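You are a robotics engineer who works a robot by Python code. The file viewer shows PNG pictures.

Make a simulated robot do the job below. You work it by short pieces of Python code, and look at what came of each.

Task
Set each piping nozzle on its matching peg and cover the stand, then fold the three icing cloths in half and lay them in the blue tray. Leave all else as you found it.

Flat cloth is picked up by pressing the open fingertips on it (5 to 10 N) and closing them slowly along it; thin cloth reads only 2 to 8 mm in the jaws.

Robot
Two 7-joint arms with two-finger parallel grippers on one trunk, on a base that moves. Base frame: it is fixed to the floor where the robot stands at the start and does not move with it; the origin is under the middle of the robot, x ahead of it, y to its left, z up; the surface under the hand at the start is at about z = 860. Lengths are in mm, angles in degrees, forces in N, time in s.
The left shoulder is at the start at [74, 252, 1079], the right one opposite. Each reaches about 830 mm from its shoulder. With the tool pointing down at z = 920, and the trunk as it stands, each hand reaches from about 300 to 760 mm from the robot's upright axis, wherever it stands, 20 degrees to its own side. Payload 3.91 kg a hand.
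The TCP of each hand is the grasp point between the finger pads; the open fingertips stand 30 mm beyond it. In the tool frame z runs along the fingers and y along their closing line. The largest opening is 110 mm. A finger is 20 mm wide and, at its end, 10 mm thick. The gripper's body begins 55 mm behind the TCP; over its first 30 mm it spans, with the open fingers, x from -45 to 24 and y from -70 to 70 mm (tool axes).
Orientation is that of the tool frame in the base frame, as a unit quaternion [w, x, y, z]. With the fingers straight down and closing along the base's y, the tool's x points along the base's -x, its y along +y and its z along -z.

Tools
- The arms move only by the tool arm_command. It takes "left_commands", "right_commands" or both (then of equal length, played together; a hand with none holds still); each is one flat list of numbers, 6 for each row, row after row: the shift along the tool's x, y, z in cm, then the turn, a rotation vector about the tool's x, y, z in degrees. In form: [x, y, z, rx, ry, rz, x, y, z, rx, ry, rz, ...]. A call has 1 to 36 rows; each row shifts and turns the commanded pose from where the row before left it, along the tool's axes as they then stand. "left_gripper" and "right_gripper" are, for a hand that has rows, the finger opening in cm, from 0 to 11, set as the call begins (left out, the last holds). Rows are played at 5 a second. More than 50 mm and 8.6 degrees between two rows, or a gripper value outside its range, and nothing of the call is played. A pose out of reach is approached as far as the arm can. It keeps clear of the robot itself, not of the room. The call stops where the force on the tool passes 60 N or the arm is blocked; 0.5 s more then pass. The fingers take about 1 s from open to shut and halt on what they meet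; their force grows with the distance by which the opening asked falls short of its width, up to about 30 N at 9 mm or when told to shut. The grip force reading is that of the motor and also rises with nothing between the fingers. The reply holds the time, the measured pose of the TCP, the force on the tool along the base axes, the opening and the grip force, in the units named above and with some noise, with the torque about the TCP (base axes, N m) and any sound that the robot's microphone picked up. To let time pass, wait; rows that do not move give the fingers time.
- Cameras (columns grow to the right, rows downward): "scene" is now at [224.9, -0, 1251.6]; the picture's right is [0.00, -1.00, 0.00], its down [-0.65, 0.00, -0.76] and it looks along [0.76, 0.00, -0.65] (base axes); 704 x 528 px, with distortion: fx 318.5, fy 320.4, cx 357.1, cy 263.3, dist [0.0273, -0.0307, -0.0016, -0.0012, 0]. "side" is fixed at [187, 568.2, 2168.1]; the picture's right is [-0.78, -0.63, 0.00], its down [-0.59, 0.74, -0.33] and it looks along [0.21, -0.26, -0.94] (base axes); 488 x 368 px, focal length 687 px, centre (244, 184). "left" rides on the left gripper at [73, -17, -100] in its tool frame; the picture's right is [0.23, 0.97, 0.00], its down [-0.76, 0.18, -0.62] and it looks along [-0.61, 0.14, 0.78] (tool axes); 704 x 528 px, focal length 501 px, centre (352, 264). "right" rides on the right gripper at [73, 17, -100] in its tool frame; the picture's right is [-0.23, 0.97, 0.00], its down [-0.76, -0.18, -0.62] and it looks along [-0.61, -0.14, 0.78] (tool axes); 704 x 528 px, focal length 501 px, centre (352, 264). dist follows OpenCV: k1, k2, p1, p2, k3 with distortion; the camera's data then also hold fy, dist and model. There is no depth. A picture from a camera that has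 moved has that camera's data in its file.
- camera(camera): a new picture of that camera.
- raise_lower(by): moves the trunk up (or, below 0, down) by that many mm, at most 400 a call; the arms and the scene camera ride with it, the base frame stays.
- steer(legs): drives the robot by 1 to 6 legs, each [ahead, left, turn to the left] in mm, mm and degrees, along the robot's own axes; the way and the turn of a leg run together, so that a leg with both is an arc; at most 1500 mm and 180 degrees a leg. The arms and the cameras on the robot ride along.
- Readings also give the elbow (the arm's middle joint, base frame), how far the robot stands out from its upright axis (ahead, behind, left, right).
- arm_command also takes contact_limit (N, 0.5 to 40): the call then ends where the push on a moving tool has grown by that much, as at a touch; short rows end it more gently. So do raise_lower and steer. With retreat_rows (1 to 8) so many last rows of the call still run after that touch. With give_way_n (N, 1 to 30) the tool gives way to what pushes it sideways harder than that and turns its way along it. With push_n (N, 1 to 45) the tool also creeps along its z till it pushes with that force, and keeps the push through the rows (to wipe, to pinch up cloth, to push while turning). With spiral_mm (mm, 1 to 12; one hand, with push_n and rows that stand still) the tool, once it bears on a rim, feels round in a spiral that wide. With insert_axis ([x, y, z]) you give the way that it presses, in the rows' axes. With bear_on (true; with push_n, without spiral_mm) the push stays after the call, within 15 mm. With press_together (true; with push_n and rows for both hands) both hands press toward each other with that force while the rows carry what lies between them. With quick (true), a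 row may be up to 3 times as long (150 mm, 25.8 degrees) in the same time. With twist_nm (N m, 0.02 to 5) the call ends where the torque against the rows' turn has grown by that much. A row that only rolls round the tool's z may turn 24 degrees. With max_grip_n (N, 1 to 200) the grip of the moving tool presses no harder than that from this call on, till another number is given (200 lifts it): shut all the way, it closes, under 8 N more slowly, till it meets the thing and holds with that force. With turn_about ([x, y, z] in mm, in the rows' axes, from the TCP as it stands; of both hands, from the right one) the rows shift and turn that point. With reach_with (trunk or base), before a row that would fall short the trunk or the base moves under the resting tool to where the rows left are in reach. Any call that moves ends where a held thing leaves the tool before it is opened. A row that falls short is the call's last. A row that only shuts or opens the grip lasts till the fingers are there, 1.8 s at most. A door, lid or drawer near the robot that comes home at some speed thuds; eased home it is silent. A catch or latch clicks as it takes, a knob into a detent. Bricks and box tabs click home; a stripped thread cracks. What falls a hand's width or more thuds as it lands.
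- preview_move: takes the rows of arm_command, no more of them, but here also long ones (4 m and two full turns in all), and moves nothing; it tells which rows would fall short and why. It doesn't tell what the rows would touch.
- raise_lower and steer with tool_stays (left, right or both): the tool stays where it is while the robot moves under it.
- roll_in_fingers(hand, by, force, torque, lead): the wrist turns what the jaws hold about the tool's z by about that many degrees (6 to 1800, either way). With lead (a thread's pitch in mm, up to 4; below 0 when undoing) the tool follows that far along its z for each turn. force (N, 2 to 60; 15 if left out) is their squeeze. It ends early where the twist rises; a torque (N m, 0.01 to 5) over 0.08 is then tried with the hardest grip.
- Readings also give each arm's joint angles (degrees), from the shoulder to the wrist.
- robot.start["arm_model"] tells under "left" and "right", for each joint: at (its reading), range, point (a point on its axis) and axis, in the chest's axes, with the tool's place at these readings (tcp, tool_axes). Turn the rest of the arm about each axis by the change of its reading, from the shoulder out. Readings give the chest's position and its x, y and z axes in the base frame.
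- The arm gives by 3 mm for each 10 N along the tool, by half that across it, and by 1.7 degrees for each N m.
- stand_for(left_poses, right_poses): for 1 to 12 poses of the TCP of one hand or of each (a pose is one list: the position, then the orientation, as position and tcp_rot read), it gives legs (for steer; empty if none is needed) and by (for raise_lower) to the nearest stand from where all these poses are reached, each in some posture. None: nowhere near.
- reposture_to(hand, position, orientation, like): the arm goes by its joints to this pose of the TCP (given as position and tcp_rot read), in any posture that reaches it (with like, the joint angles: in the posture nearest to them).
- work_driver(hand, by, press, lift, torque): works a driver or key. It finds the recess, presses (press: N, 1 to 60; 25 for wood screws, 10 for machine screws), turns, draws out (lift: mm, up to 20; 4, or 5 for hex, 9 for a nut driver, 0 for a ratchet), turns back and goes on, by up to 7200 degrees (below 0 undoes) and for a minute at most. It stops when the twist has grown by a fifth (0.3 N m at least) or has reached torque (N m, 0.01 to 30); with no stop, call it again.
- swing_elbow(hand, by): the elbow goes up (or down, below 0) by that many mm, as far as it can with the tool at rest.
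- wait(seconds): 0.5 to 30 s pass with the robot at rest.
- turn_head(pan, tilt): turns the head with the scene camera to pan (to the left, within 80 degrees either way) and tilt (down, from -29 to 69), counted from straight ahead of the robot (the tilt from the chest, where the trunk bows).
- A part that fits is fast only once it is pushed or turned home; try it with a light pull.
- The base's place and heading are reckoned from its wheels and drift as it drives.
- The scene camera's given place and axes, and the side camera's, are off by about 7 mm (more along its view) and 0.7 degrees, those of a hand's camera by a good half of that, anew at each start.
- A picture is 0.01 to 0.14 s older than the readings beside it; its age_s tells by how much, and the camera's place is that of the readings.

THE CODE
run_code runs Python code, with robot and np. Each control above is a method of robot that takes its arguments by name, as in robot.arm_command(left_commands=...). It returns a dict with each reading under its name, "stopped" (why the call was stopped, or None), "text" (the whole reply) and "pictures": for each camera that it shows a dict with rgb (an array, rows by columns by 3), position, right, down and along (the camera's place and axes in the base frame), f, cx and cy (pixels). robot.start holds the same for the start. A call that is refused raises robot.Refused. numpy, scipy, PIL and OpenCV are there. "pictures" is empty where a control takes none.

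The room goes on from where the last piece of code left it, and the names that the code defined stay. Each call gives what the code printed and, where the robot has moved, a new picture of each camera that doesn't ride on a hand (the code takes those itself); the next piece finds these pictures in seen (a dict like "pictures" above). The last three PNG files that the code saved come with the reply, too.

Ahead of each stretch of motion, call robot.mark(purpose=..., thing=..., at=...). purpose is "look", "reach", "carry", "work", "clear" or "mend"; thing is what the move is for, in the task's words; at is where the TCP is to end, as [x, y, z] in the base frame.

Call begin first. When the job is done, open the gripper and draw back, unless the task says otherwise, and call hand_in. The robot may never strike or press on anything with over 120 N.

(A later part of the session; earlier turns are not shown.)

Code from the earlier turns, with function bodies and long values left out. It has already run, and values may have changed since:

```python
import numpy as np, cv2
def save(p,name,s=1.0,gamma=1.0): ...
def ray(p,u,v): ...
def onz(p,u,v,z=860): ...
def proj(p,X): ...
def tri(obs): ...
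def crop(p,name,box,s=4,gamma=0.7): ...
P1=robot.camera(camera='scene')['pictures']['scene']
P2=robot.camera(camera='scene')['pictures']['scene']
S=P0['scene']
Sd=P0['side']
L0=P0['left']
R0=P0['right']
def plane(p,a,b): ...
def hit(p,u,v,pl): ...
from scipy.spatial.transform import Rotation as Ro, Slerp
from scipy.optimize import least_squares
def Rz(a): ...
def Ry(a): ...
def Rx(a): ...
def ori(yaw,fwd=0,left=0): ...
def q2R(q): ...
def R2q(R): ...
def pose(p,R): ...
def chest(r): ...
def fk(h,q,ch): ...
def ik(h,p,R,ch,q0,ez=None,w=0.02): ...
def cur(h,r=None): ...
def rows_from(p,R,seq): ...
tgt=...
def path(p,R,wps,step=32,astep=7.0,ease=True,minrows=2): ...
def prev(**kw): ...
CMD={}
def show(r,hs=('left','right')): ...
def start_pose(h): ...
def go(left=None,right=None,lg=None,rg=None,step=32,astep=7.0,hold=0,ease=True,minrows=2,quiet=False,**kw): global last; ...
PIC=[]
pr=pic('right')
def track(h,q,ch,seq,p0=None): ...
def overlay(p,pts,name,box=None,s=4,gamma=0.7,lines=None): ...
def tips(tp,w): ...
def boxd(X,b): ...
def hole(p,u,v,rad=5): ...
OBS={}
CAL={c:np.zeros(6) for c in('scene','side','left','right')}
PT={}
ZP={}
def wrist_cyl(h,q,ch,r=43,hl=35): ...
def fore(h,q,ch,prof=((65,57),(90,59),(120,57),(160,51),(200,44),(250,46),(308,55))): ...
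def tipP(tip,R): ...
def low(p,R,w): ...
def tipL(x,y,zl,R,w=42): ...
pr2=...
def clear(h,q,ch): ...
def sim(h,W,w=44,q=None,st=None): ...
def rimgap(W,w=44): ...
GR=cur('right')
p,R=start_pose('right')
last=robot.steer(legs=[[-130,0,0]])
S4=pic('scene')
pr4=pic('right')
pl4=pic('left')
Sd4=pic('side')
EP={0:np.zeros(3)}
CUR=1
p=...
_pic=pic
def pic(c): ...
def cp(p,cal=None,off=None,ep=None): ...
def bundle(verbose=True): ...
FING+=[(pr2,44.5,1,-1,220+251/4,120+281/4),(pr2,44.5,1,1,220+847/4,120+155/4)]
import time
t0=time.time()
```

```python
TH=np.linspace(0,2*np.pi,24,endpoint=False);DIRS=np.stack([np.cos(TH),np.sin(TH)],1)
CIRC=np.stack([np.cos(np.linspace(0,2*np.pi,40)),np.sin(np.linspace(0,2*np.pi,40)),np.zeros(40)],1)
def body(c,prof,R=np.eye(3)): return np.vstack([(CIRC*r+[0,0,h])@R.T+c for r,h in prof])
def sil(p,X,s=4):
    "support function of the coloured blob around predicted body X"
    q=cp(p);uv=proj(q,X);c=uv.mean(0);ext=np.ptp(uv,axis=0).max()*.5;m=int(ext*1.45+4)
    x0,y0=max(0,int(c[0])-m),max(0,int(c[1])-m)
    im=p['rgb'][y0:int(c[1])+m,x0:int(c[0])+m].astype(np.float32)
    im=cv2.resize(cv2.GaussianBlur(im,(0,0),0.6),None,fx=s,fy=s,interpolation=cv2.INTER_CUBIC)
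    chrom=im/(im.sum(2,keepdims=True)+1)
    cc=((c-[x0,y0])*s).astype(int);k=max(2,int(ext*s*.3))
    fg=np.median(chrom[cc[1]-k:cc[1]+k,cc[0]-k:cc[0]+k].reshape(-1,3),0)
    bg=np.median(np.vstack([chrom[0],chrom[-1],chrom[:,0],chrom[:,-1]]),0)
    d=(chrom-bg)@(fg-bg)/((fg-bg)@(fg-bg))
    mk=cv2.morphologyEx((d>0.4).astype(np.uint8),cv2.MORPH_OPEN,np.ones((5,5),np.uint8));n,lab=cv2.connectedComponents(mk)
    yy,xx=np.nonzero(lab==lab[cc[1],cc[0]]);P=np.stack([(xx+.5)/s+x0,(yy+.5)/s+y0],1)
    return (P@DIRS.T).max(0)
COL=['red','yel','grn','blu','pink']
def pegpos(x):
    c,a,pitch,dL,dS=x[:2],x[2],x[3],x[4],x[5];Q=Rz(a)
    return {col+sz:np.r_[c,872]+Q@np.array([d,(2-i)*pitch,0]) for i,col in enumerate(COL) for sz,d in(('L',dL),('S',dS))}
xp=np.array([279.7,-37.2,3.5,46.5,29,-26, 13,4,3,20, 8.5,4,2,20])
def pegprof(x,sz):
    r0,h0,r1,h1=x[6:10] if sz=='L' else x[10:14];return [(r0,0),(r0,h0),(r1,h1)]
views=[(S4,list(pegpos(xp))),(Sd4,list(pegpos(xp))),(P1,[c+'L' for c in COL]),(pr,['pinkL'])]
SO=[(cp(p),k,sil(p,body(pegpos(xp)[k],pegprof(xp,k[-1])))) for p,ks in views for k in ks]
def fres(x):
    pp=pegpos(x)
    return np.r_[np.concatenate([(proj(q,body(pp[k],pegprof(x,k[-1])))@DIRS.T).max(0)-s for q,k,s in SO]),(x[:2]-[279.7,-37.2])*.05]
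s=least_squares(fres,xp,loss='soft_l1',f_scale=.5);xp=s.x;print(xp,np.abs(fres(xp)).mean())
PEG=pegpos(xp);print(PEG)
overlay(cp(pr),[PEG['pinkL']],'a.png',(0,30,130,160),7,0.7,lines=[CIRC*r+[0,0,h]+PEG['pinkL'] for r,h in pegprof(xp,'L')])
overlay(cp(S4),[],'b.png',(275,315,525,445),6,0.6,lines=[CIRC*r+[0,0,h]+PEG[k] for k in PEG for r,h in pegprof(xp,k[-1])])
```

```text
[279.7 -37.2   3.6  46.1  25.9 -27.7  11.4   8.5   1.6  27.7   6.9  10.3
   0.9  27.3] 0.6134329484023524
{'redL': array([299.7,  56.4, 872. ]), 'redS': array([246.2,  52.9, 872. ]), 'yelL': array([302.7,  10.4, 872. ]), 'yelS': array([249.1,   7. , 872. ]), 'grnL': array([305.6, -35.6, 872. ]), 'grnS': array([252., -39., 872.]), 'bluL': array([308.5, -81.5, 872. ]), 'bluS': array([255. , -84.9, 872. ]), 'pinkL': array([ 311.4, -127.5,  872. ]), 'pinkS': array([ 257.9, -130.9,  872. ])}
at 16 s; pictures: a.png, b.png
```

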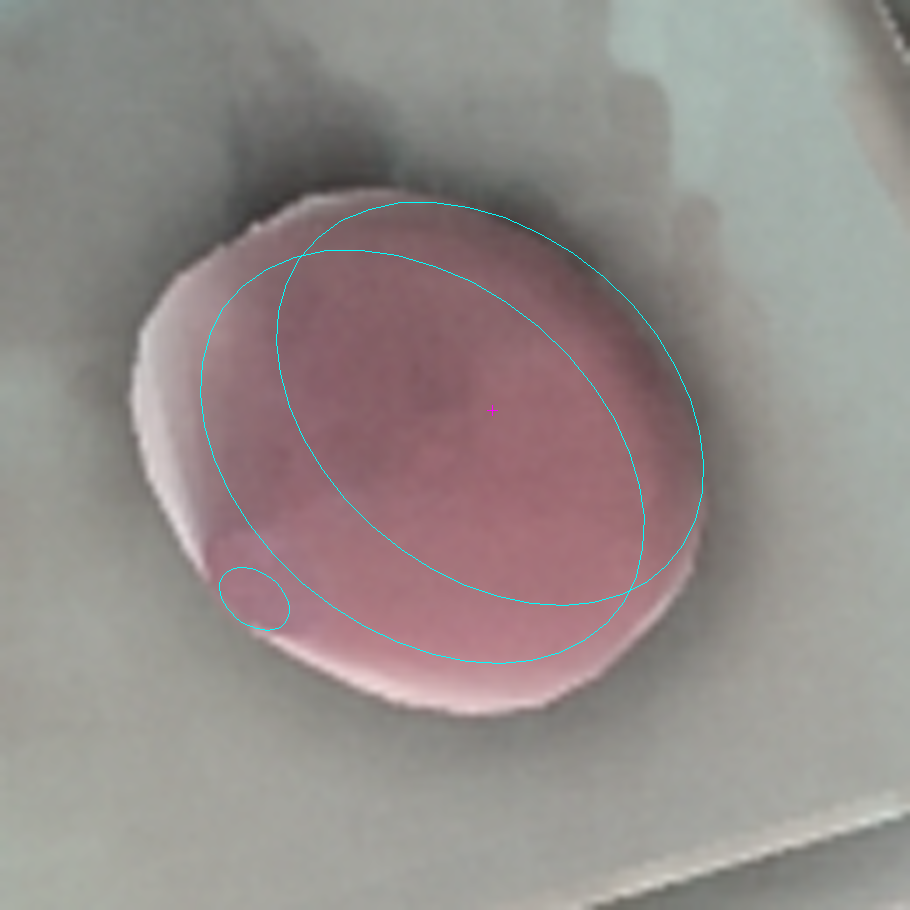

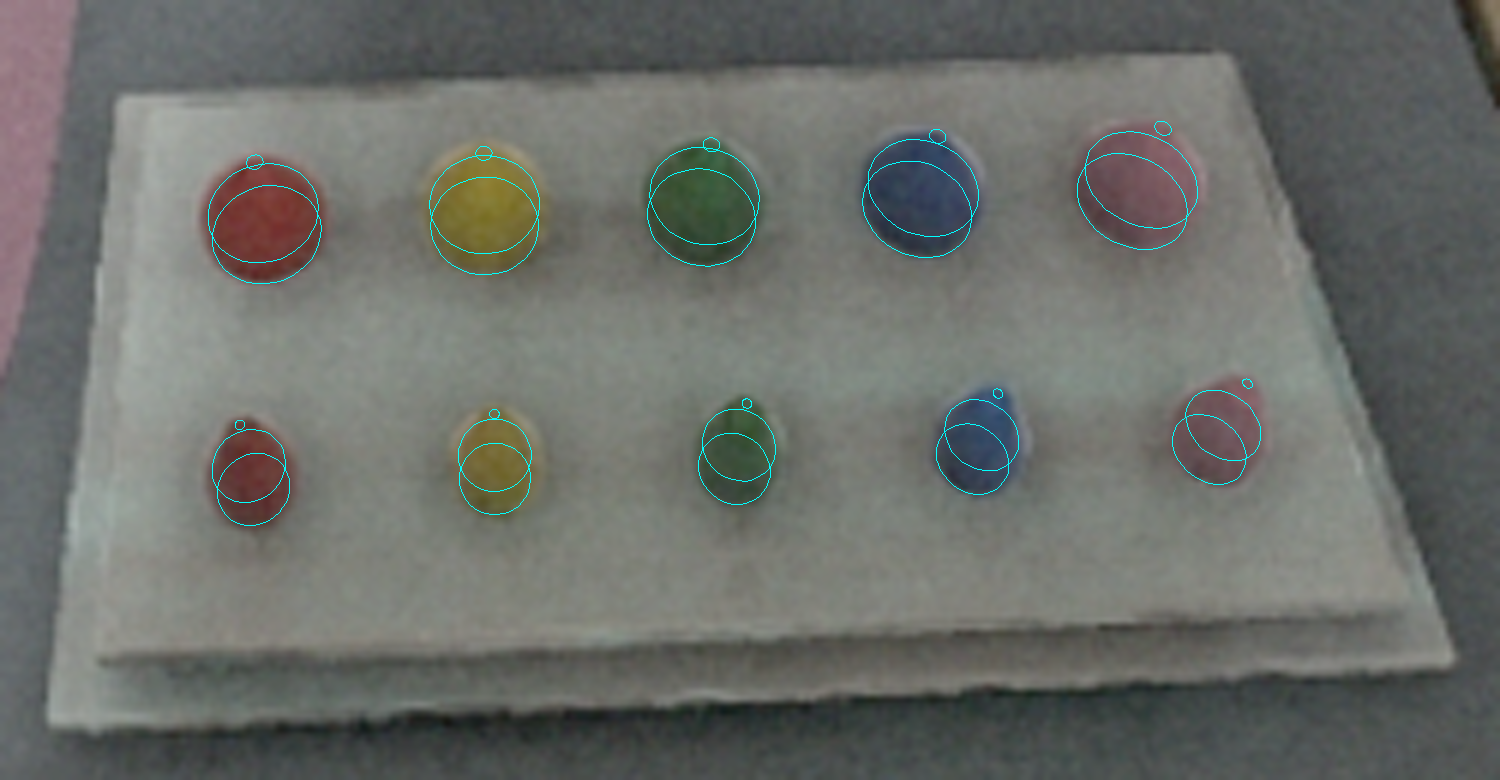

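```python
xp[4]=26.4;xp[5]=-27.2;PEG=pegpos(xp)
PPROF={'L':[(12,0),(12,13),(2.5,28)],'S':[(7.6,0),(7.6,13),(1.6,28)]}
NPROF={'L':[(15.5,0),(15.5,17),(6.3,52)],'S':[(11.3,0),(11.3,16),(4.3,37.5)]}
HELD={}
def hold(h,base,tp=None):
    p,R=tp or cur(h);HELD[h]=(R.T@(np.array(base,float)-p),R.copy())
def at(h,base,R):
    return (np.array(base,float)-R@HELD[h][0],R)
hold('right',[678.6,-190.5,860],GR)
Rb=ori(-90,left=-30)
W=[at('right',[460,-192,876],Rb),at('right',[350,-160,912],Rb),at('right',PEG['pinkS']+[0,0,37],Rb)]
sim('right',W,22);print(prev(right=W))
go(right=W,step=30)
ph=pic('right')
def nz(h,p): return p['tcp'][0]+p['tcp'][1]@HELD[h][0]
overlay(cp(ph),[],'a.png',(200,0,560,320),3.5,0.6,lines=[CIRC*r+[0,0,z]+PEG[k] for k in PEG if k[:3] in('pin','blu') for r,z in PPROF[k[-1]]]+[CIRC*r+[0,0,z]+nz('right',ph) for r,z in NPROF['S']])
```

```text
[[ 29  32  37  42  43  45  49  53  60  68  78  89  99 108 117 127 137 147
  156 163 166]
 [ 50  50  52  55  59  65  71  77  83  90  98 107 115 124 133 142 152 161
  168 174 177]
 [104 105 106 107 108 109 110 112 113 114 115 115 115 115 115 115 115 115
  115 115 114]
 [874 874 875 877 878 880 883 888 894 900 907 912 915 916 916 916 916 915
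  914 914 913]] [131.2  18.4 -94.5 116.1 -78.3 114.5   7.3] [ 264.7 -330.3 1132.9]
every row is in reach
right [ 257.8 -117.9  943.9] z [-0.002, -0.504, -0.864] F [-0.1, -0.1, -0.2] w 22.0 g 14.8 el [246.1, -313.0, 1210.1] q [146.5, 15.1, -109.5, 116.0, -70.6, 99.2, 3.0]
t 18.9 stopped None ["right joints allow a turn about the tool's z of: [180.0, -180.0]"] chest [-71.3, -0.2, 1089.1] base [-129.8, -0.4, -0.2]
at 19 s; pictures: scene, side, a.png
```

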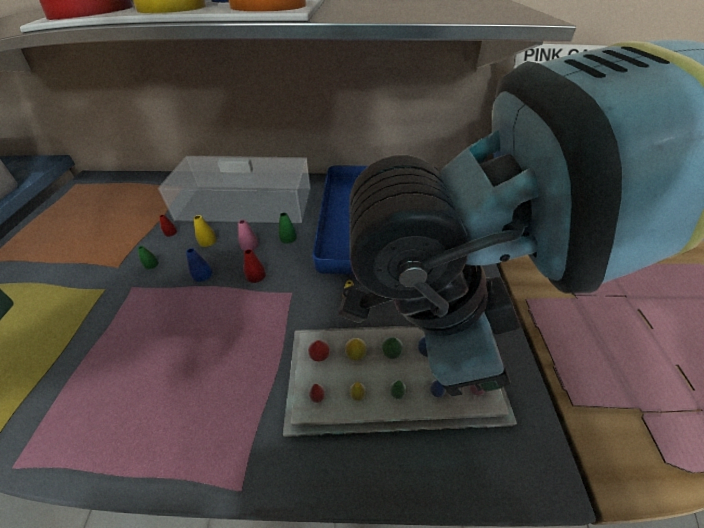

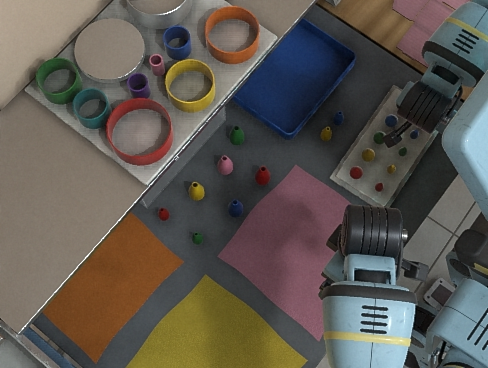

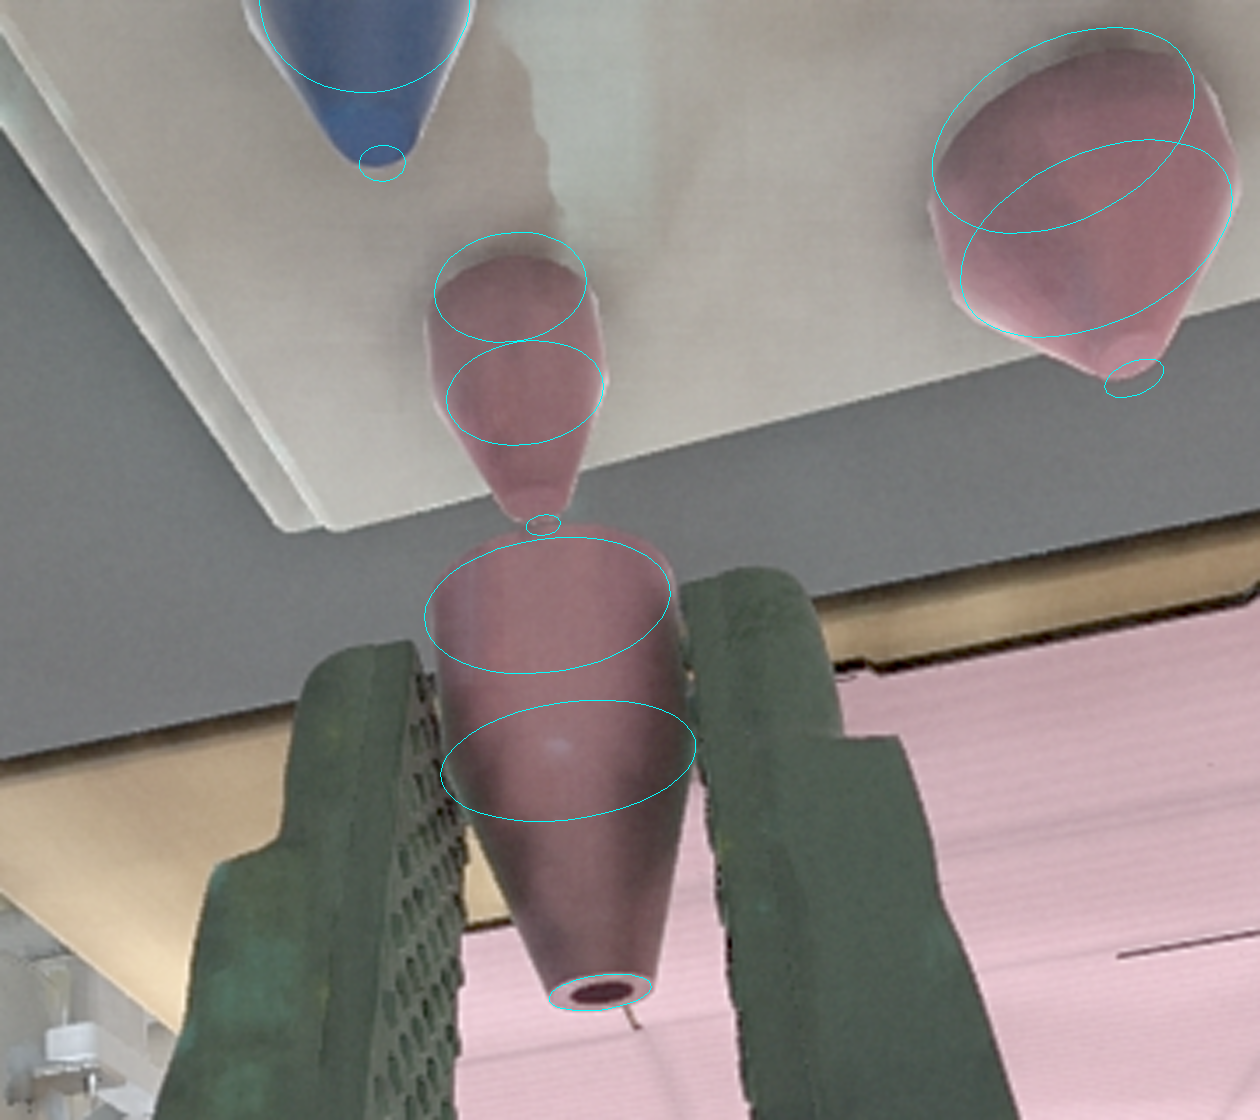

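```python
from scipy.ndimage import map_coordinates
from scipy.spatial import ConvexHull
def edges(p,X,rng=6,n=60,q=None):
    uv=proj(q or cp(p),X);H=uv[ConvexHull(uv).vertices];H=np.vstack([H,H[:1]])
    L=np.r_[0,np.cumsum(np.linalg.norm(np.diff(H,axis=0),axis=1))];t=np.linspace(0,L[-1],n,endpoint=False)
    g=lambda t:np.stack([np.interp(t%L[-1],L,H[:,k]) for k in(0,1)],1)
    P=g(t);T=g(t+1)-g(t-1);T/=np.linalg.norm(T,axis=1)[:,None];N=np.stack([T[:,1],-T[:,0]],1)
    im=p['rgb'].astype(float);ds=np.arange(-rng-1,rng+1.01,.25);out=[]
    for a,nn,tt in zip(P,N,T):
        if not(rng+3<a[0]<im.shape[1]-rng-3 and rng+3<a[1]<im.shape[0]-rng-3):continue
        pr_=np.mean([np.stack([map_coordinates(im[:,:,c],((a+k*tt+ds[:,None]*nn)-.5)[:,::-1].T,order=1) for c in range(3)],1) for k in(-1,0,1)],0)
        gr=np.linalg.norm(pr_[8:]-pr_[:-8],axis=1);d=ds[4:-4]
        ok=np.nonzero((gr[1:-1]>=gr[:-2])&(gr[1:-1]>=gr[2:])&(gr[1:-1]>max(10,.55*gr.max())))[0]+1
        if len(ok): out.append([*(a+d[ok[-1]]*nn),*nn])
    return np.array(out)
def eres(q,X,E): return (proj(q,X)@E[:,2:].T).max(0)-(E[:,:2]*E[:,2:]).sum(1)
sh=np.array([12.5,11,3,26, 8.2,11,2.7,26])
def PP(sh,k):
    r0,h0,r1,h1=sh[:4] if k[-1]=='L' else sh[4:];return [(r0,0),(r0,h0),(r1,h1)]
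V=[(ph,['pinkS','pinkL','bluS']),(pr,['pinkL'])];x=np.r_[sh,np.zeros(6)]
for it in range(3):
    EE=[(i,cp(p),k,edges(p,body(PEG[k]+x[8+3*i:11+3*i],PP(x[:8],k)),7 if it==0 else 3)) for i,(p,ks) in enumerate(V) for k in ks]
    f=lambda x:np.r_[np.concatenate([eres(q,body(PEG[k]+x[8+3*i:11+3*i],PP(x[:8],k)),E) for i,q,k,E in EE]),x[8:]*.7]
    x=least_squares(f,x,loss='cauchy',f_scale=.6).x;print(x,np.median(abs(f(x))))
sh=x[:8];PPROF={z:PP(sh,z) for z in 'LS'};offp=x[8:11]
# held nozzle
y=np.array([0,0,0,11.3,16,4.3,37.5]);b=nz('right',ph)
NP=lambda y:[(y[3],0),(y[3],y[4]),(y[5],y[6])]
for it in range(3):
    E=edges(ph,body(b+y[:3],NP(y)),5 if it==0 else 3)
    f=lambda y:np.r_[eres(cp(ph),body(b+y[:3],NP(y)),E),y[2]*3,(y[3]-11.3)*2]
    y=least_squares(f,y,loss='cauchy',f_scale=.6).x;print(y,np.median(abs(f(y))))
overlay(cp(ph),[],'a.png',(200,0,560,320),3.5,0.6,lines=[CIRC*r+[0,0,z]+PEG[k]+offp for k in PEG if k[:3] in('pin','blu') for r,z in PPROF[k[-1]]]+[CIRC*r+[0,0,z]+b+y[:3] for r,z in NP(y)])
print(b+y[:3],PEG['pinkS']+offp)
```

```text
[13.1 11.7  3.3 25.7  8.  12.1  2.3 26.4 -0.2  0.9  0.5  0.3  0.4  1.1] 0.6476818153633275
[13.1 12.2  3.2 26.1  8.  13.1  2.5 26.5 -0.2  0.9  0.2  0.1  0.3  0.5] 0.3676594765743175
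[13.1 12.1  3.4 25.8  8.2 13.3  2.5 26.5 -0.1  0.6 -0.  -0.1  0.2  0.3] 0.3573095510110704
[ 0.4  0.6 -0.4 11.7 15.5  4.2 38.2] 0.5310695606642071
[ 0.5  1.3 -0.  11.6 15.4  4.1 38.2] 0.4046503963690924
[ 0.5  1.4 -0.  11.6 15.3  4.1 38.2] 0.4081523005182959
[ 258.2 -129.8  908.8] [ 258.3 -130.3  872. ]
at 19 s; pictures: a.png
```

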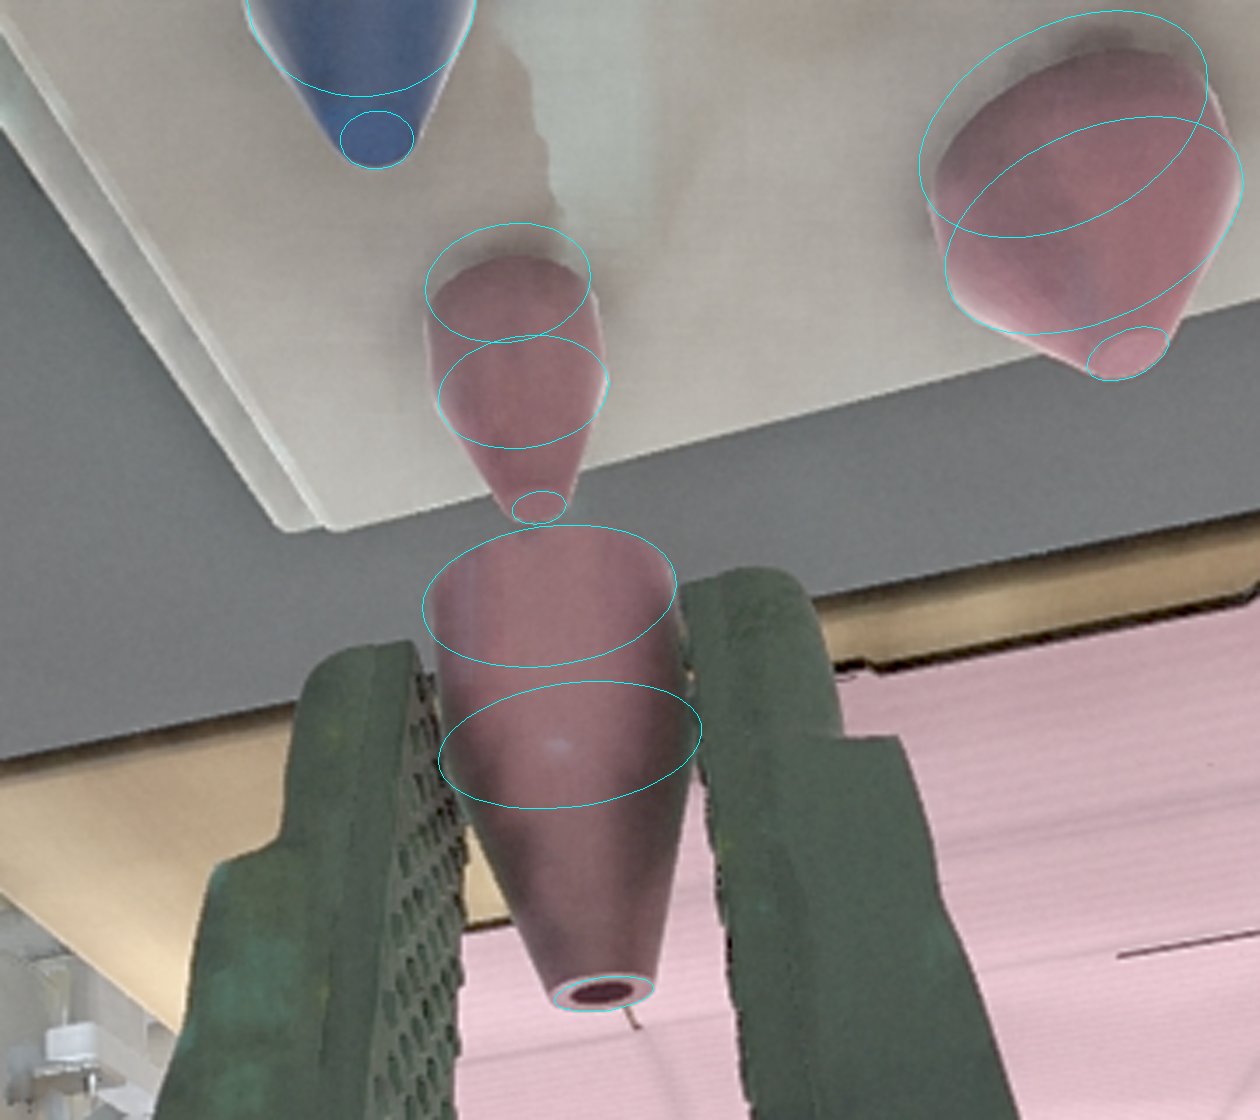

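```python
Q=Rz(xp[2]);C=np.r_[xp[:2],872]
for hl in (118.5,119.9,121):
    plx=(C+Q@[0,-hl,0],Q[:,1])
    print(hl,[hit(cp(ph),200+u/3.5,v/3.5,plx) for u,v in[(360,526),(700,441),(1250,304)]])
plx=(C+Q@[-56.3,0,0],Q[:,0]);print([hit(cp(ph),200+u/3.5,v/3.5,plx) for u,v in[(310,502),(100,170)]])
plx=(C+Q@[-65.2,0,0],Q[:,0]);print([hit(cp(ph),200+u/3.5,v/3.5,plx) for u,v in[(265,510),(20,160)]])
# peg tips by triangulation
for k,a,b,c in [('pinkS',(539,504),(1240,388),(862,315)),('bluS',(378,138),(996,398),(768,450)),('pinkL',(1128,352),None,None)]:
    o=[(cp(ph),200+a[0]/3.5,a[1]/3.5)]
    if b:o+=[(cp(S4),275+b[0]/6,315+b[1]/6),(cp(Sd4),320+c[0]/8,75+c[1]/8)]
    else:o+=[(cp(pr),268/7,30+585/7)]
    print(k,tri(o),PEG[k])
```

```text
118.5 [array([ 234.7, -158.8,  875.7]), array([ 274.4, -156.3,  875.8]), array([ 332.6, -152.6,  876.1])]
119.9 [array([ 234.3, -160.3,  874.6]), array([ 274.4, -157.7,  874.8]), array([ 333.1, -154. ,  875.1])]
121 [array([ 234.1, -161.4,  873.8]), array([ 274.4, -158.8,  874. ]), array([ 333.5, -155. ,  874.3])]
[array([ 230.6, -152.6,  875.7]), array([ 227.5, -102.9,  874.5])]
[array([ 222.4, -162.8,  867.8]), array([ 218.7, -105.8,  867.8])]
pinkS (array([ 257.7, -129.5,  898. ]), [np.float64(0.8546039320894065), np.float64(0.377799744432339), np.float64(0.9038686288338759)]) [ 258.4 -130.9  872. ]
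bluS (array([255.2, -84.6, 897. ]), [np.float64(0.7551507984884213), np.float64(0.5771241825695677), np.float64(1.2459558985211112)]) [255.5 -84.9 872. ]
pinkL (array([ 311.7, -127.2,  897.8]), [np.float64(0.4218059167687016), np.float64(0.4218059167686677)]) [ 311.9 -127.5  872. ]
at 19 s; pictures: none, as the robot has not moved
```

```python
DECK=876.
for k in PEG:PEG[k][2]=DECK
PPROF={'L':[(13,0),(13,8.2),(3.3,22)],'S':[(8.2,0),(8.2,9.2),(2.5,22.5)]}
NPROF['S']=[(11.5,0),(11.5,15.5),(4.2,38)]
hold('right',b+y[:3]*[1,.6,0],ph['tcp'])
tgt=PEG['pinkS']+[0,.6,0]
go(right=[at('right',tgt,Rb)],step=8,contact_limit=4)
p5=pic('right');print(nz('right',p5))
overlay(cp(p5),[],'a.png',(200,60,560,320),3,0.6,lines=[CIRC*r+[0,0,z]+tgt for r,z in NPROF['S']])
```

```text
Traceback (most recent call last):
  File "code30", line 6, in <module>
    hold('right',b+y[:3]*[1,.6,0],ph['tcp'])
                 ~^~~~~~~~~~~~~~~
TypeError: unsupported operand type(s) for +: 'NoneType' and 'float'
at 19 s; pictures: none, as the robot has not moved
```

```python
hold('right',nz('right',ph)+y[:3]*[1,.6,0],ph['tcp'])
tgt=PEG['pinkS']+[0,.6,0]
go(right=[at('right',tgt,Rb)],step=8,contact_limit=4)
p5=pic('right');print(nz('right',p5))
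overlay(cp(p5),[],'a.png',(200,60,560,320),3,0.6,lines=[CIRC*r+[0,0,z]+tgt for r,z in NPROF['S']])
```

```text
right [ 258.2 -118.2  918.1] z [-0.003, -0.508, -0.862] F [-0.3, -1.3, 1.1] w 22.0 g 14.4 el [253.1, -309.0, 1193.9] q [143.7, 14.4, -111.4, 116.3, -73.6, 97.6, 4.4]
t 20.9 stopped stopped in row 7 (right hand): the force on the tool changed by as much as was asked; the commanded pose now lies on the row's line, as far along as the tool got ["right joints allow a turn about the tool's z of: [180.0, -180.0]", "stopped in row 7 (right hand): the force on the tool changed by as much as was asked; the commanded pose now lies on the row's line, as far along as the tool got"] chest [-71.3, -0.3, 1089.1] base [-129.8, -0.4, -0.2]
[ 258.5 -130.8  883.1]
at 21 s; pictures: scene, side, a.png
```

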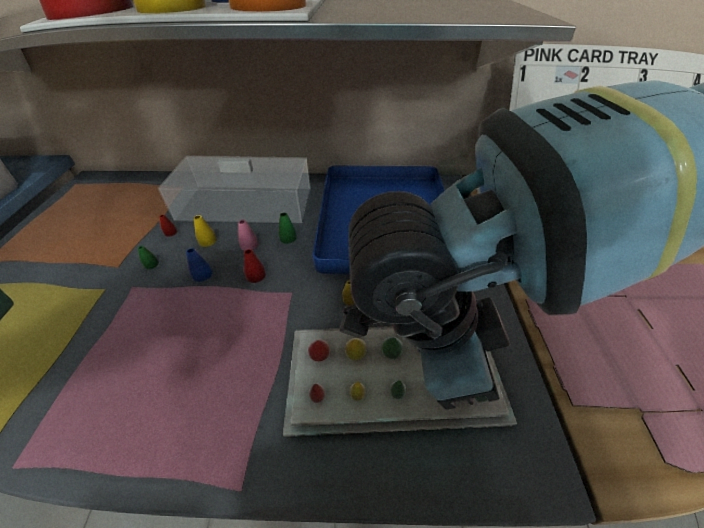

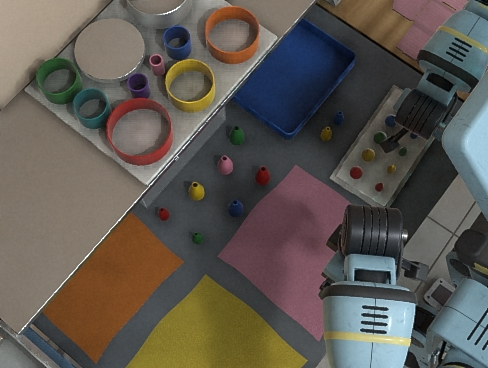

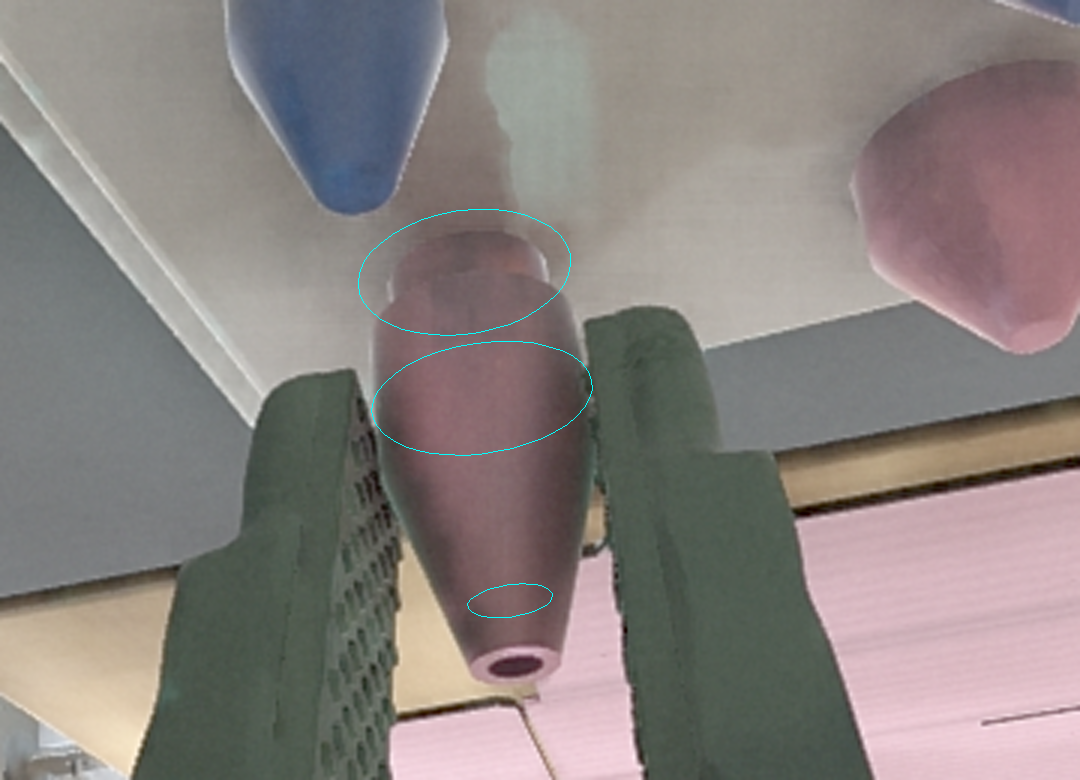

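```python
robot.mark(purpose='work',thing='small pink piping nozzle',at=[258,-120,911])
p,R=cur('right')
go(right=[(p+[0,-1.5,-1],R),(p+[0,-1.5,-7.5],R)],step=3,contact_limit=5,ease=False)
p5=pic('right');print(nz('right',p5))
overlay(cp(p5),[],'a.png',(200,60,560,320),3,0.6,lines=[CIRC*r+[0,0,z]+nz('right',p5) for r,z in NPROF['S']])
```

```text
right [ 258.2 -119.2  910.9] z [-0.003, -0.5, -0.866] F [-0.5, -0.6, 1.2] w 22.0 g 13.7 el [254.1, -311.0, 1190.0] q [142.9, 14.6, -111.9, 116.5, -74.6, 96.9, 4.6]
t 21.8 stopped None ["right joints allow a turn about the tool's z of: [180.0, -180.0]"] chest [-71.3, -0.3, 1089.1] base [-129.8, -0.4, -0.2]
[ 258.5 -131.5  875.8]
at 22 s; pictures: scene, side, a.png
```

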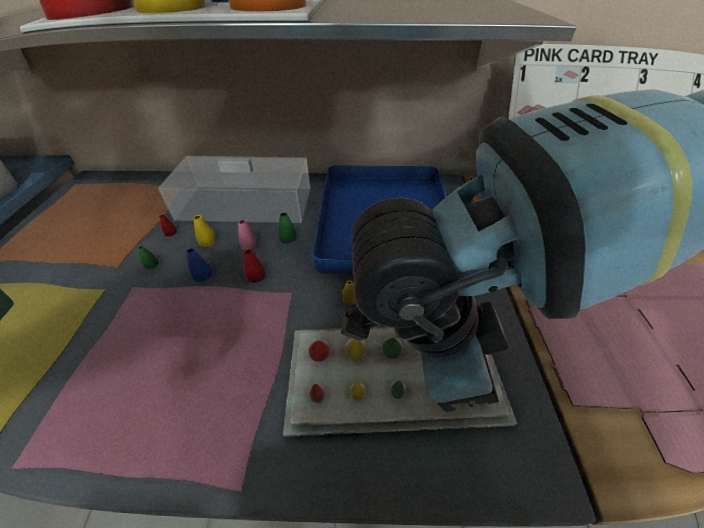

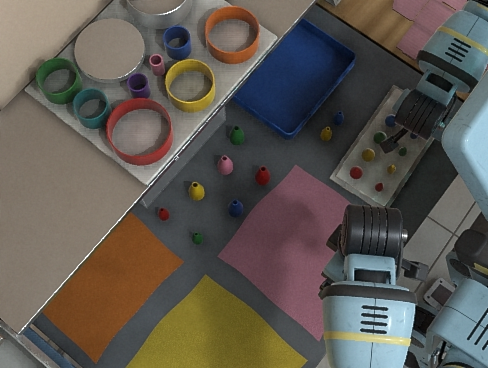

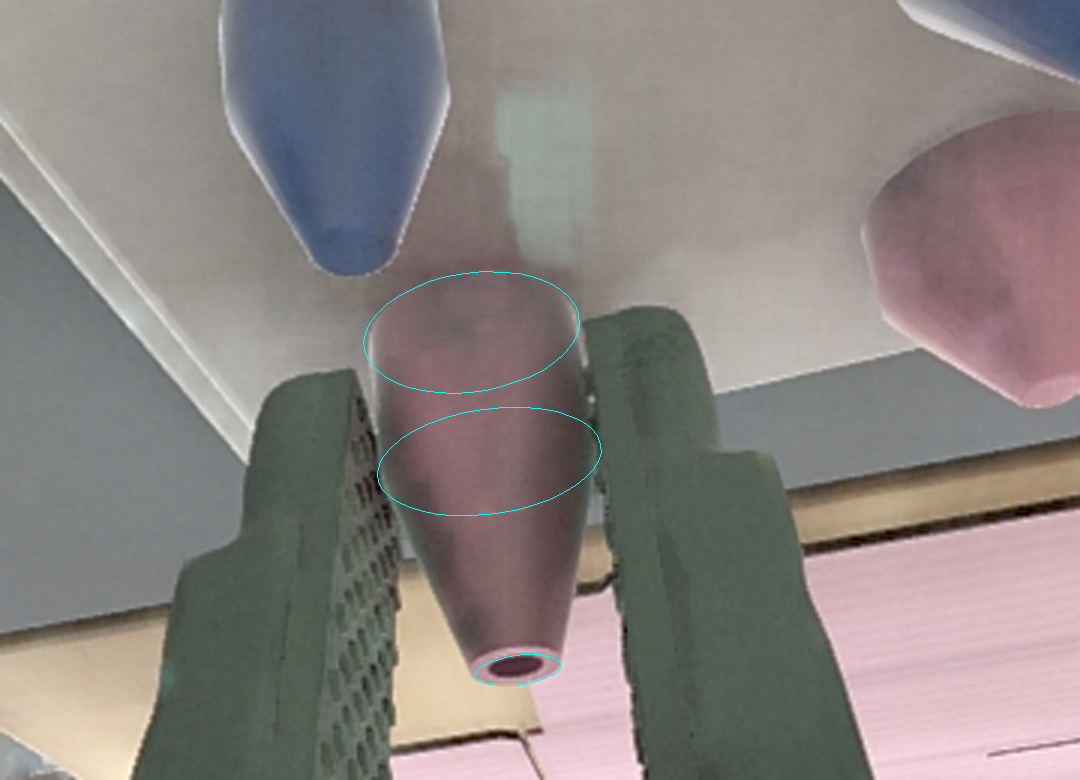

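```python
robot.mark(purpose='clear',thing='small pink piping nozzle',at=[260,-112,955])
go(right=[],rg=38,quiet=True)
p,R=cur('right');RV=ori(-90)
robot.mark(purpose='reach',thing='small blue piping nozzle',at=[399,-21.4,894])
go(right=[(p+[0,5,40],R),([330,-70,962],ori(-90,left=-12)),([399,-21.4,938],RV)],step=30)
def locate(p,base,prof,rng=(7,3,3),zs=3,draw=None,others=()):
    d=np.zeros(3);q=cp(p)
    for r_ in rng:
        E=edges(p,body(base+d,prof),r_)
        f=lambda d:np.r_[eres(q,body(base+d,prof),E),d[2]*zs,d[:2]*.1]
        d=least_squares(f,d,loss='cauchy',f_scale=.8).x
    print('locate d',d,'med',np.median(abs(f(d))).round(2),len(E))
    if draw:
        c=proj(q,base+[0,0,20])[0].astype(int);box=(max(0,c[0]-150),max(0,c[1]-130),min(704,c[0]+150),min(528,c[1]+150))
        overlay(q,[],draw,box,2.5,0.65,lines=[CIRC*r+[0,0,z]+base+d for r,z in prof]+list(others))
    return base+d
NZ={k:np.r_[PT[k][:2],860.] for k in PT if k[:-1] in COL}
p6=pic('right');nb=locate(p6,NZ['bluS'],NPROF['S'],draw='a.png');print(nb)
print(locate(p6,NZ['yelS'],NPROF['S']))
```

```text
right [399.5 -20.9 938.1] z [0.006, 0.003, -1.0] F [-0.5, 0.3, 0.0] w 38.0 g 0.1 el [266.8, -299.0, 1151.1] q [134.8, 12.9, -100.0, 85.2, -76.4, 84.2, -19.8]
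t 24.7 stopped None ["right joints allow a turn about the tool's z of: [220.0, -150.0]"] chest [-71.3, -0.2, 1089.0] base [-129.8, -0.4, -0.2]
locate d [ 1.1 -3.2 -3.4] med 0.31 55
[400.1 -24.6 856.6]
locate d [ 1.  -2.6 -6.3] med 0.13 43
[398.9  19.5 853.7]
at 25 s; pictures: scene, side, a.png
```

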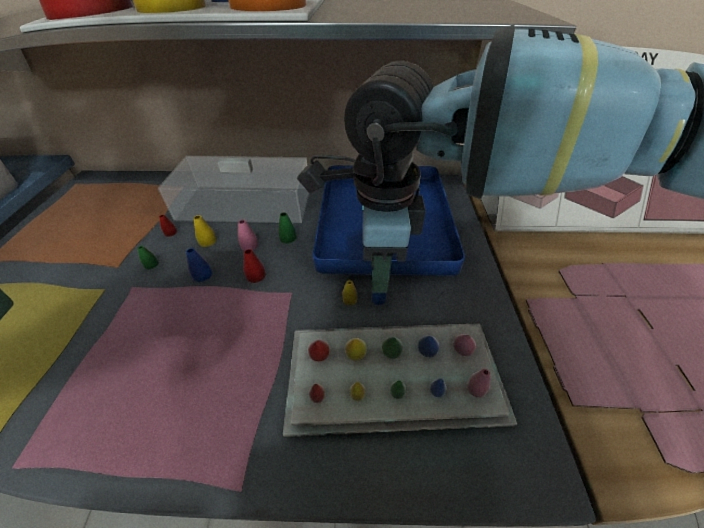

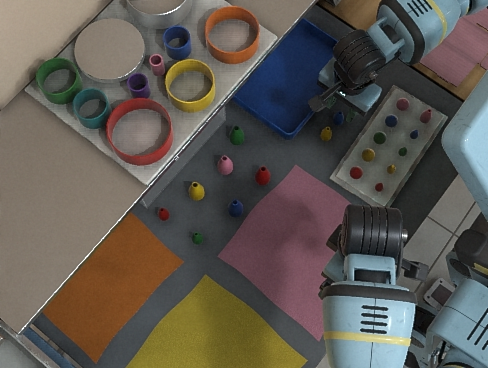

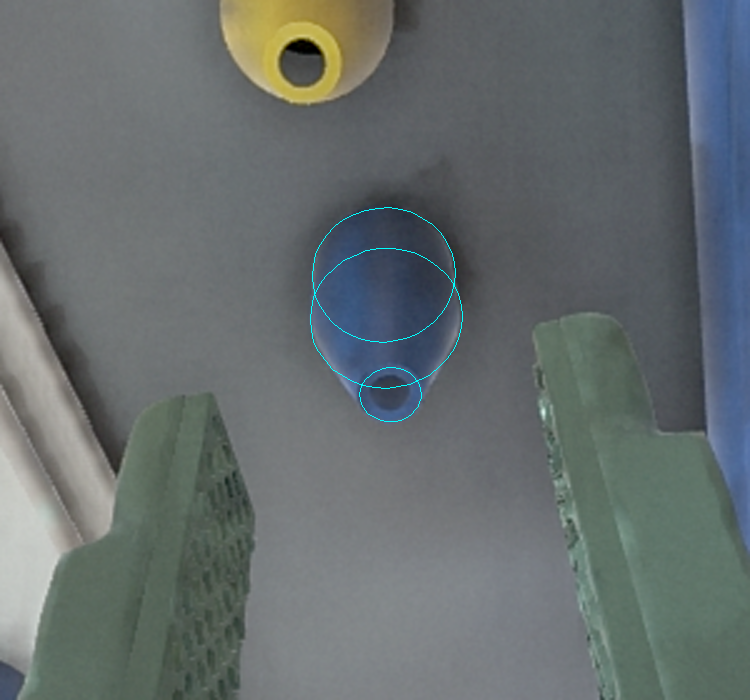

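```python
def fitshape(p,base,prof):
    y=np.array([0,0,prof[0][0],prof[1][1],prof[2][0],prof[2][1]],float);q=cp(p);y0=y.copy()
    B=lambda y:body(base+[y[0],y[1],0],[(y[2],0),(y[2],y[3]),(y[4],y[5])])
    for r_ in(7,3,3):
        E=edges(p,B(y),r_);y=least_squares(lambda y:np.r_[eres(q,B(y),E),(y-y0)[2:]*[.5,.3,.5,1]],y,loss='cauchy',f_scale=.8).x
    return y
print(fitshape(p6,NZ['bluS'],NPROF['S']).round(2).tolist())
NPROF['S']=[(11.25,0),(11.25,15.5),(4.2,37.8)]
def locate(p,base,prof,rng=(7,3,3),draw=None,others=(),R=np.eye(3)):
    d=np.zeros(2);q=cp(p);B=lambda d:body(base+[d[0],d[1],0],prof,R)
    for r_ in rng:
        E=edges(p,B(d),r_)
        f=lambda d:np.r_[eres(q,B(d),E),d*.1]
        d=least_squares(f,d,loss='cauchy',f_scale=.8).x
    e=f(d);print('locate d',d,'med',np.median(abs(e)).round(2),'inl',(abs(e)<1.2).mean().round(2),len(E));d=np.r_[d,0]
    if draw:
        c=proj(q,base+[0,0,20])[0].astype(int);box=(max(0,c[0]-150),max(0,c[1]-130),min(704,c[0]+150),min(528,c[1]+170))
        overlay(q,[],draw,box,2.5,0.65,lines=[(CIRC*r+[0,0,z])@R.T+base+d for r,z in prof]+list(others))
    return base+d
nb=locate(p6,NZ['bluS'],NPROF['S']);print(nb)
go(right=[(nb+[0,0,34],RV)],step=16)
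go(right=[],rg=0,max_grip_n=15)
p7=pic('right');nb2=locate(p7,np.r_[p7['tcp'][0][0],nb[1],860],NPROF['S'],draw='a.png');print(nb2)
hold('right',nb2,p7['tcp'])
robot.mark(purpose='carry',thing='small blue piping nozzle',at=(PEG['bluS']+[0,0,34]).tolist())
go(right=[at('right',nb2+[-3,0,30],RV),at('right',[335,-50,912],RV),at('right',PEG['bluS']+[0,0,34],RV)],step=28)
p8=pic('right');pb=locate(p8,PEG['bluS'],PPROF['S'],draw='b.png',others=[CIRC*r+[0,0,z]+nz('right',p8) for r,z in NPROF['S']]);print(pb,nz('right',p8))
for k in('grnS','bluL','grnL'):locate(p8,PEG[k],PPROF[k[-1]])
```

```text
[1.72, 0.96, 10.84, 20.01, 4.59, 40.96]
locate d [ 1.4 -1.5] med 0.26 inl 1.0 55
[400.4 -22.8 860. ]
right [400.5 -22.4 893.7] z [0.006, 0.0, -1.0] F [-0.4, -0.2, -0.1] w 38.0 g 0.0 el [270.9, -299.0, 1132.1] q [131.3, 12.8, -103.2, 85.8, -79.5, 79.8, -19.3]
t 26.1 stopped None ["right joints allow a turn about the tool's z of: [210.0, -150.0]"] chest [-71.8, -0.2, 1090.7] base [-129.8, -0.4, -0.2]
right [400.3 -22.5 893.5] z [0.006, 0.0, -1.0] F [0.0, -0.2, 0.1] w 22.0 g 12.9 el [270.9, -299.0, 1132.1] q [131.2, 12.8, -103.3, 85.9, -79.5, 79.8, -19.3]
t 27.3 stopped None ['left_mean force: [-0.23, -0.01, 0.13]', 'right_mean force: [-0.36, -0.24, 0.03]', "right joints allow a turn about the tool's z of: [210.0, -150.0]"] chest [-71.9, -0.2, 1090.7] base [-129.8, -0.4, -0.2]
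locate d [ 0.5 -0. ] med 0.36 inl 0.84 55
[400.8 -22.9 860. ]
right [254.9 -84.4 943.6] z [0.001, 0.001, -1.0] F [-0.4, 0.0, -0.3] w 22.0 g 12.8 el [232.9, -390.0, 1175.1] q [140.6, 29.1, -99.6, 123.4, -75.8, 80.9, 1.4]
t 29.5 stopped None ["right joints allow a turn about the tool's z of: [180.0, -170.0]"] chest [-71.4, -0.1, 1088.5] base [-129.8, -0.4, -0.2]
locate d [-0.3 -0.9] med 0.51 inl 0.68 42
[255.2 -85.8 876. ] [255.3 -84.7 910.1]
locate d [-0.5 -1.2] med 0.88 inl 0.64 48
locate d [-0.3 -1.2] med 0.27 inl 0.89 59
locate d [-0.3 -1.2] med 0.19 inl 1.0 17
at 30 s; pictures: scene, side, a.png, b.png
```

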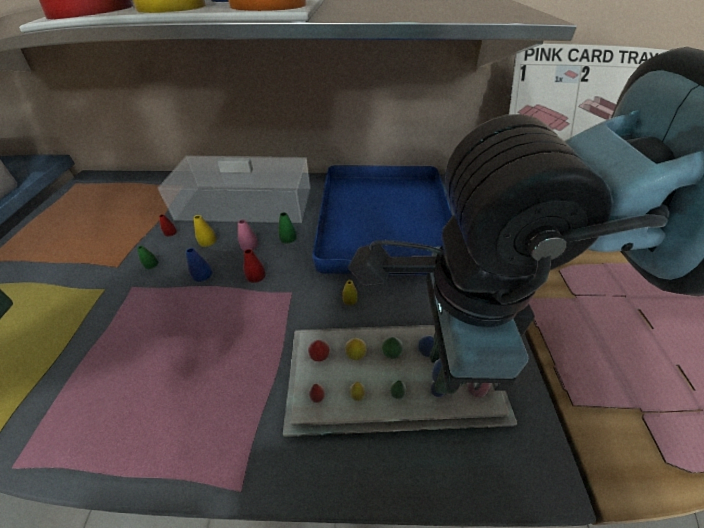

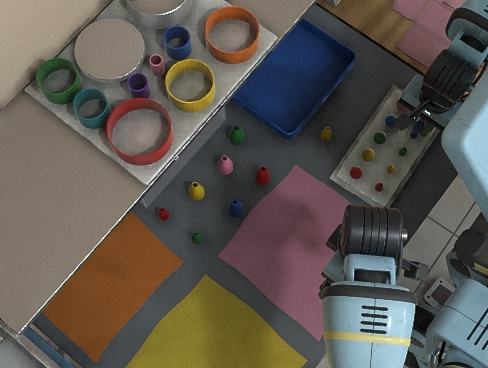

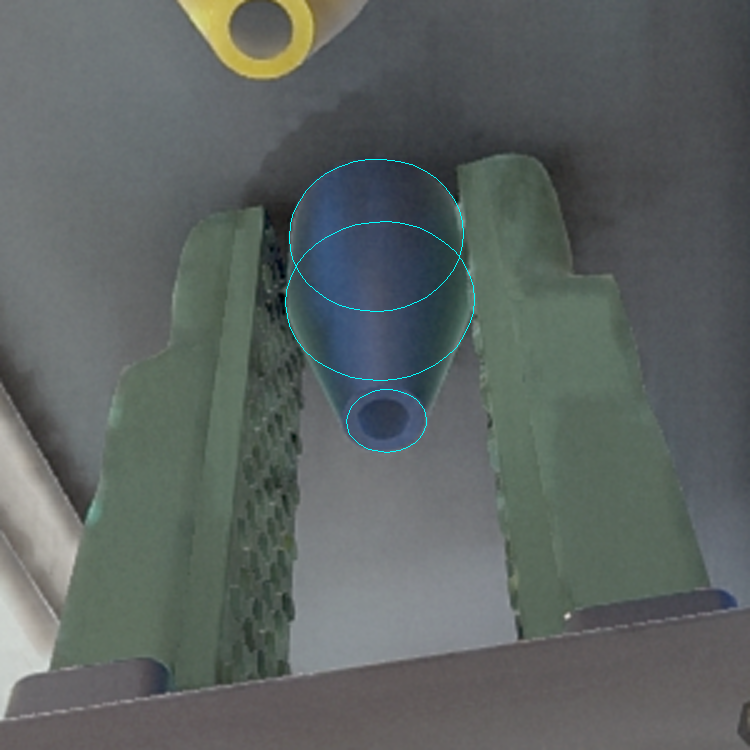

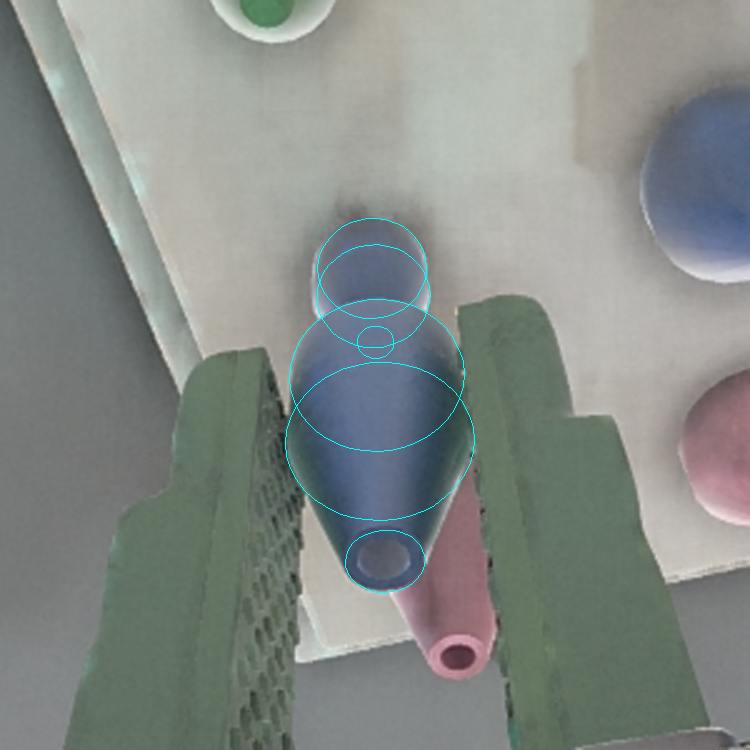

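```python
def seton(h,tgt,R,name):
    b=nz(h,{'tcp':cur(h)})
    go(**{h:[at(h,np.r_[tgt[:2],b[2]-12],R),at(h,np.r_[tgt[:2],DECK+.3],R)]},step=8,contact_limit=5)
    b=nz(h,{'tcp':cur(h)});print(name,'base at',b);return b[2]<DECK+1.8
ok=seton('right',PEG['bluS']+[-.35,-1.2,0],RV,'bluS')
if ok:
    robot.mark(purpose='clear',thing='small blue piping nozzle',at=[256,-84,952])
    go(right=[],rg=38,quiet=True)
    p,R=cur('right')
    robot.mark(purpose='reach',thing='small yellow piping nozzle',at=[399,21,894])
    go(right=[(p+[0,0,42],R),([335,-25,955],RV),([399.3,20.8,938],RV)],step=30)
    p6=pic('right');nb=locate(p6,NZ['yelS']+[1.2,-1.3,0],NPROF['S'],draw='a.png');print(nb)
```

```text
right [255.4 -86.1 909.6] z [0.0, 0.0, -1.0] F [-0.5, -0.4, 0.3] w 22.0 g 12.2 el [238.9, -388.0, 1159.1] q [137.8, 28.8, -103.1, 124.2, -80.6, 77.9, 2.5]
t 31.4 stopped None ["right joints allow a turn about the tool's z of: [180.0, -170.0]"] chest [-71.3, -0.1, 1088.8] base [-129.8, -0.4, -0.2]
bluS base at [255.8 -86.5 876.1]
right [398.9  20.8 938. ] z [0.0, 0.0, -1.0] F [-0.3, 0.1, -0.1] w 38.0 g 0.0 el [271.0, -258.9, 1150.0] q [134.3, 5.9, -99.8, 78.9, -75.5, 84.5, -19.2]
t 34.5 stopped None ["right joints allow a turn about the tool's z of: [210.0, -150.0]"] chest [-71.3, -0.2, 1089.1] base [-129.8, -0.4, -0.2]
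locate d [ 0.  -0.4] med 0.24 inl 1.0 60
[399.1  20.4 860. ]
at 34 s; pictures: scene, side, a.png
```

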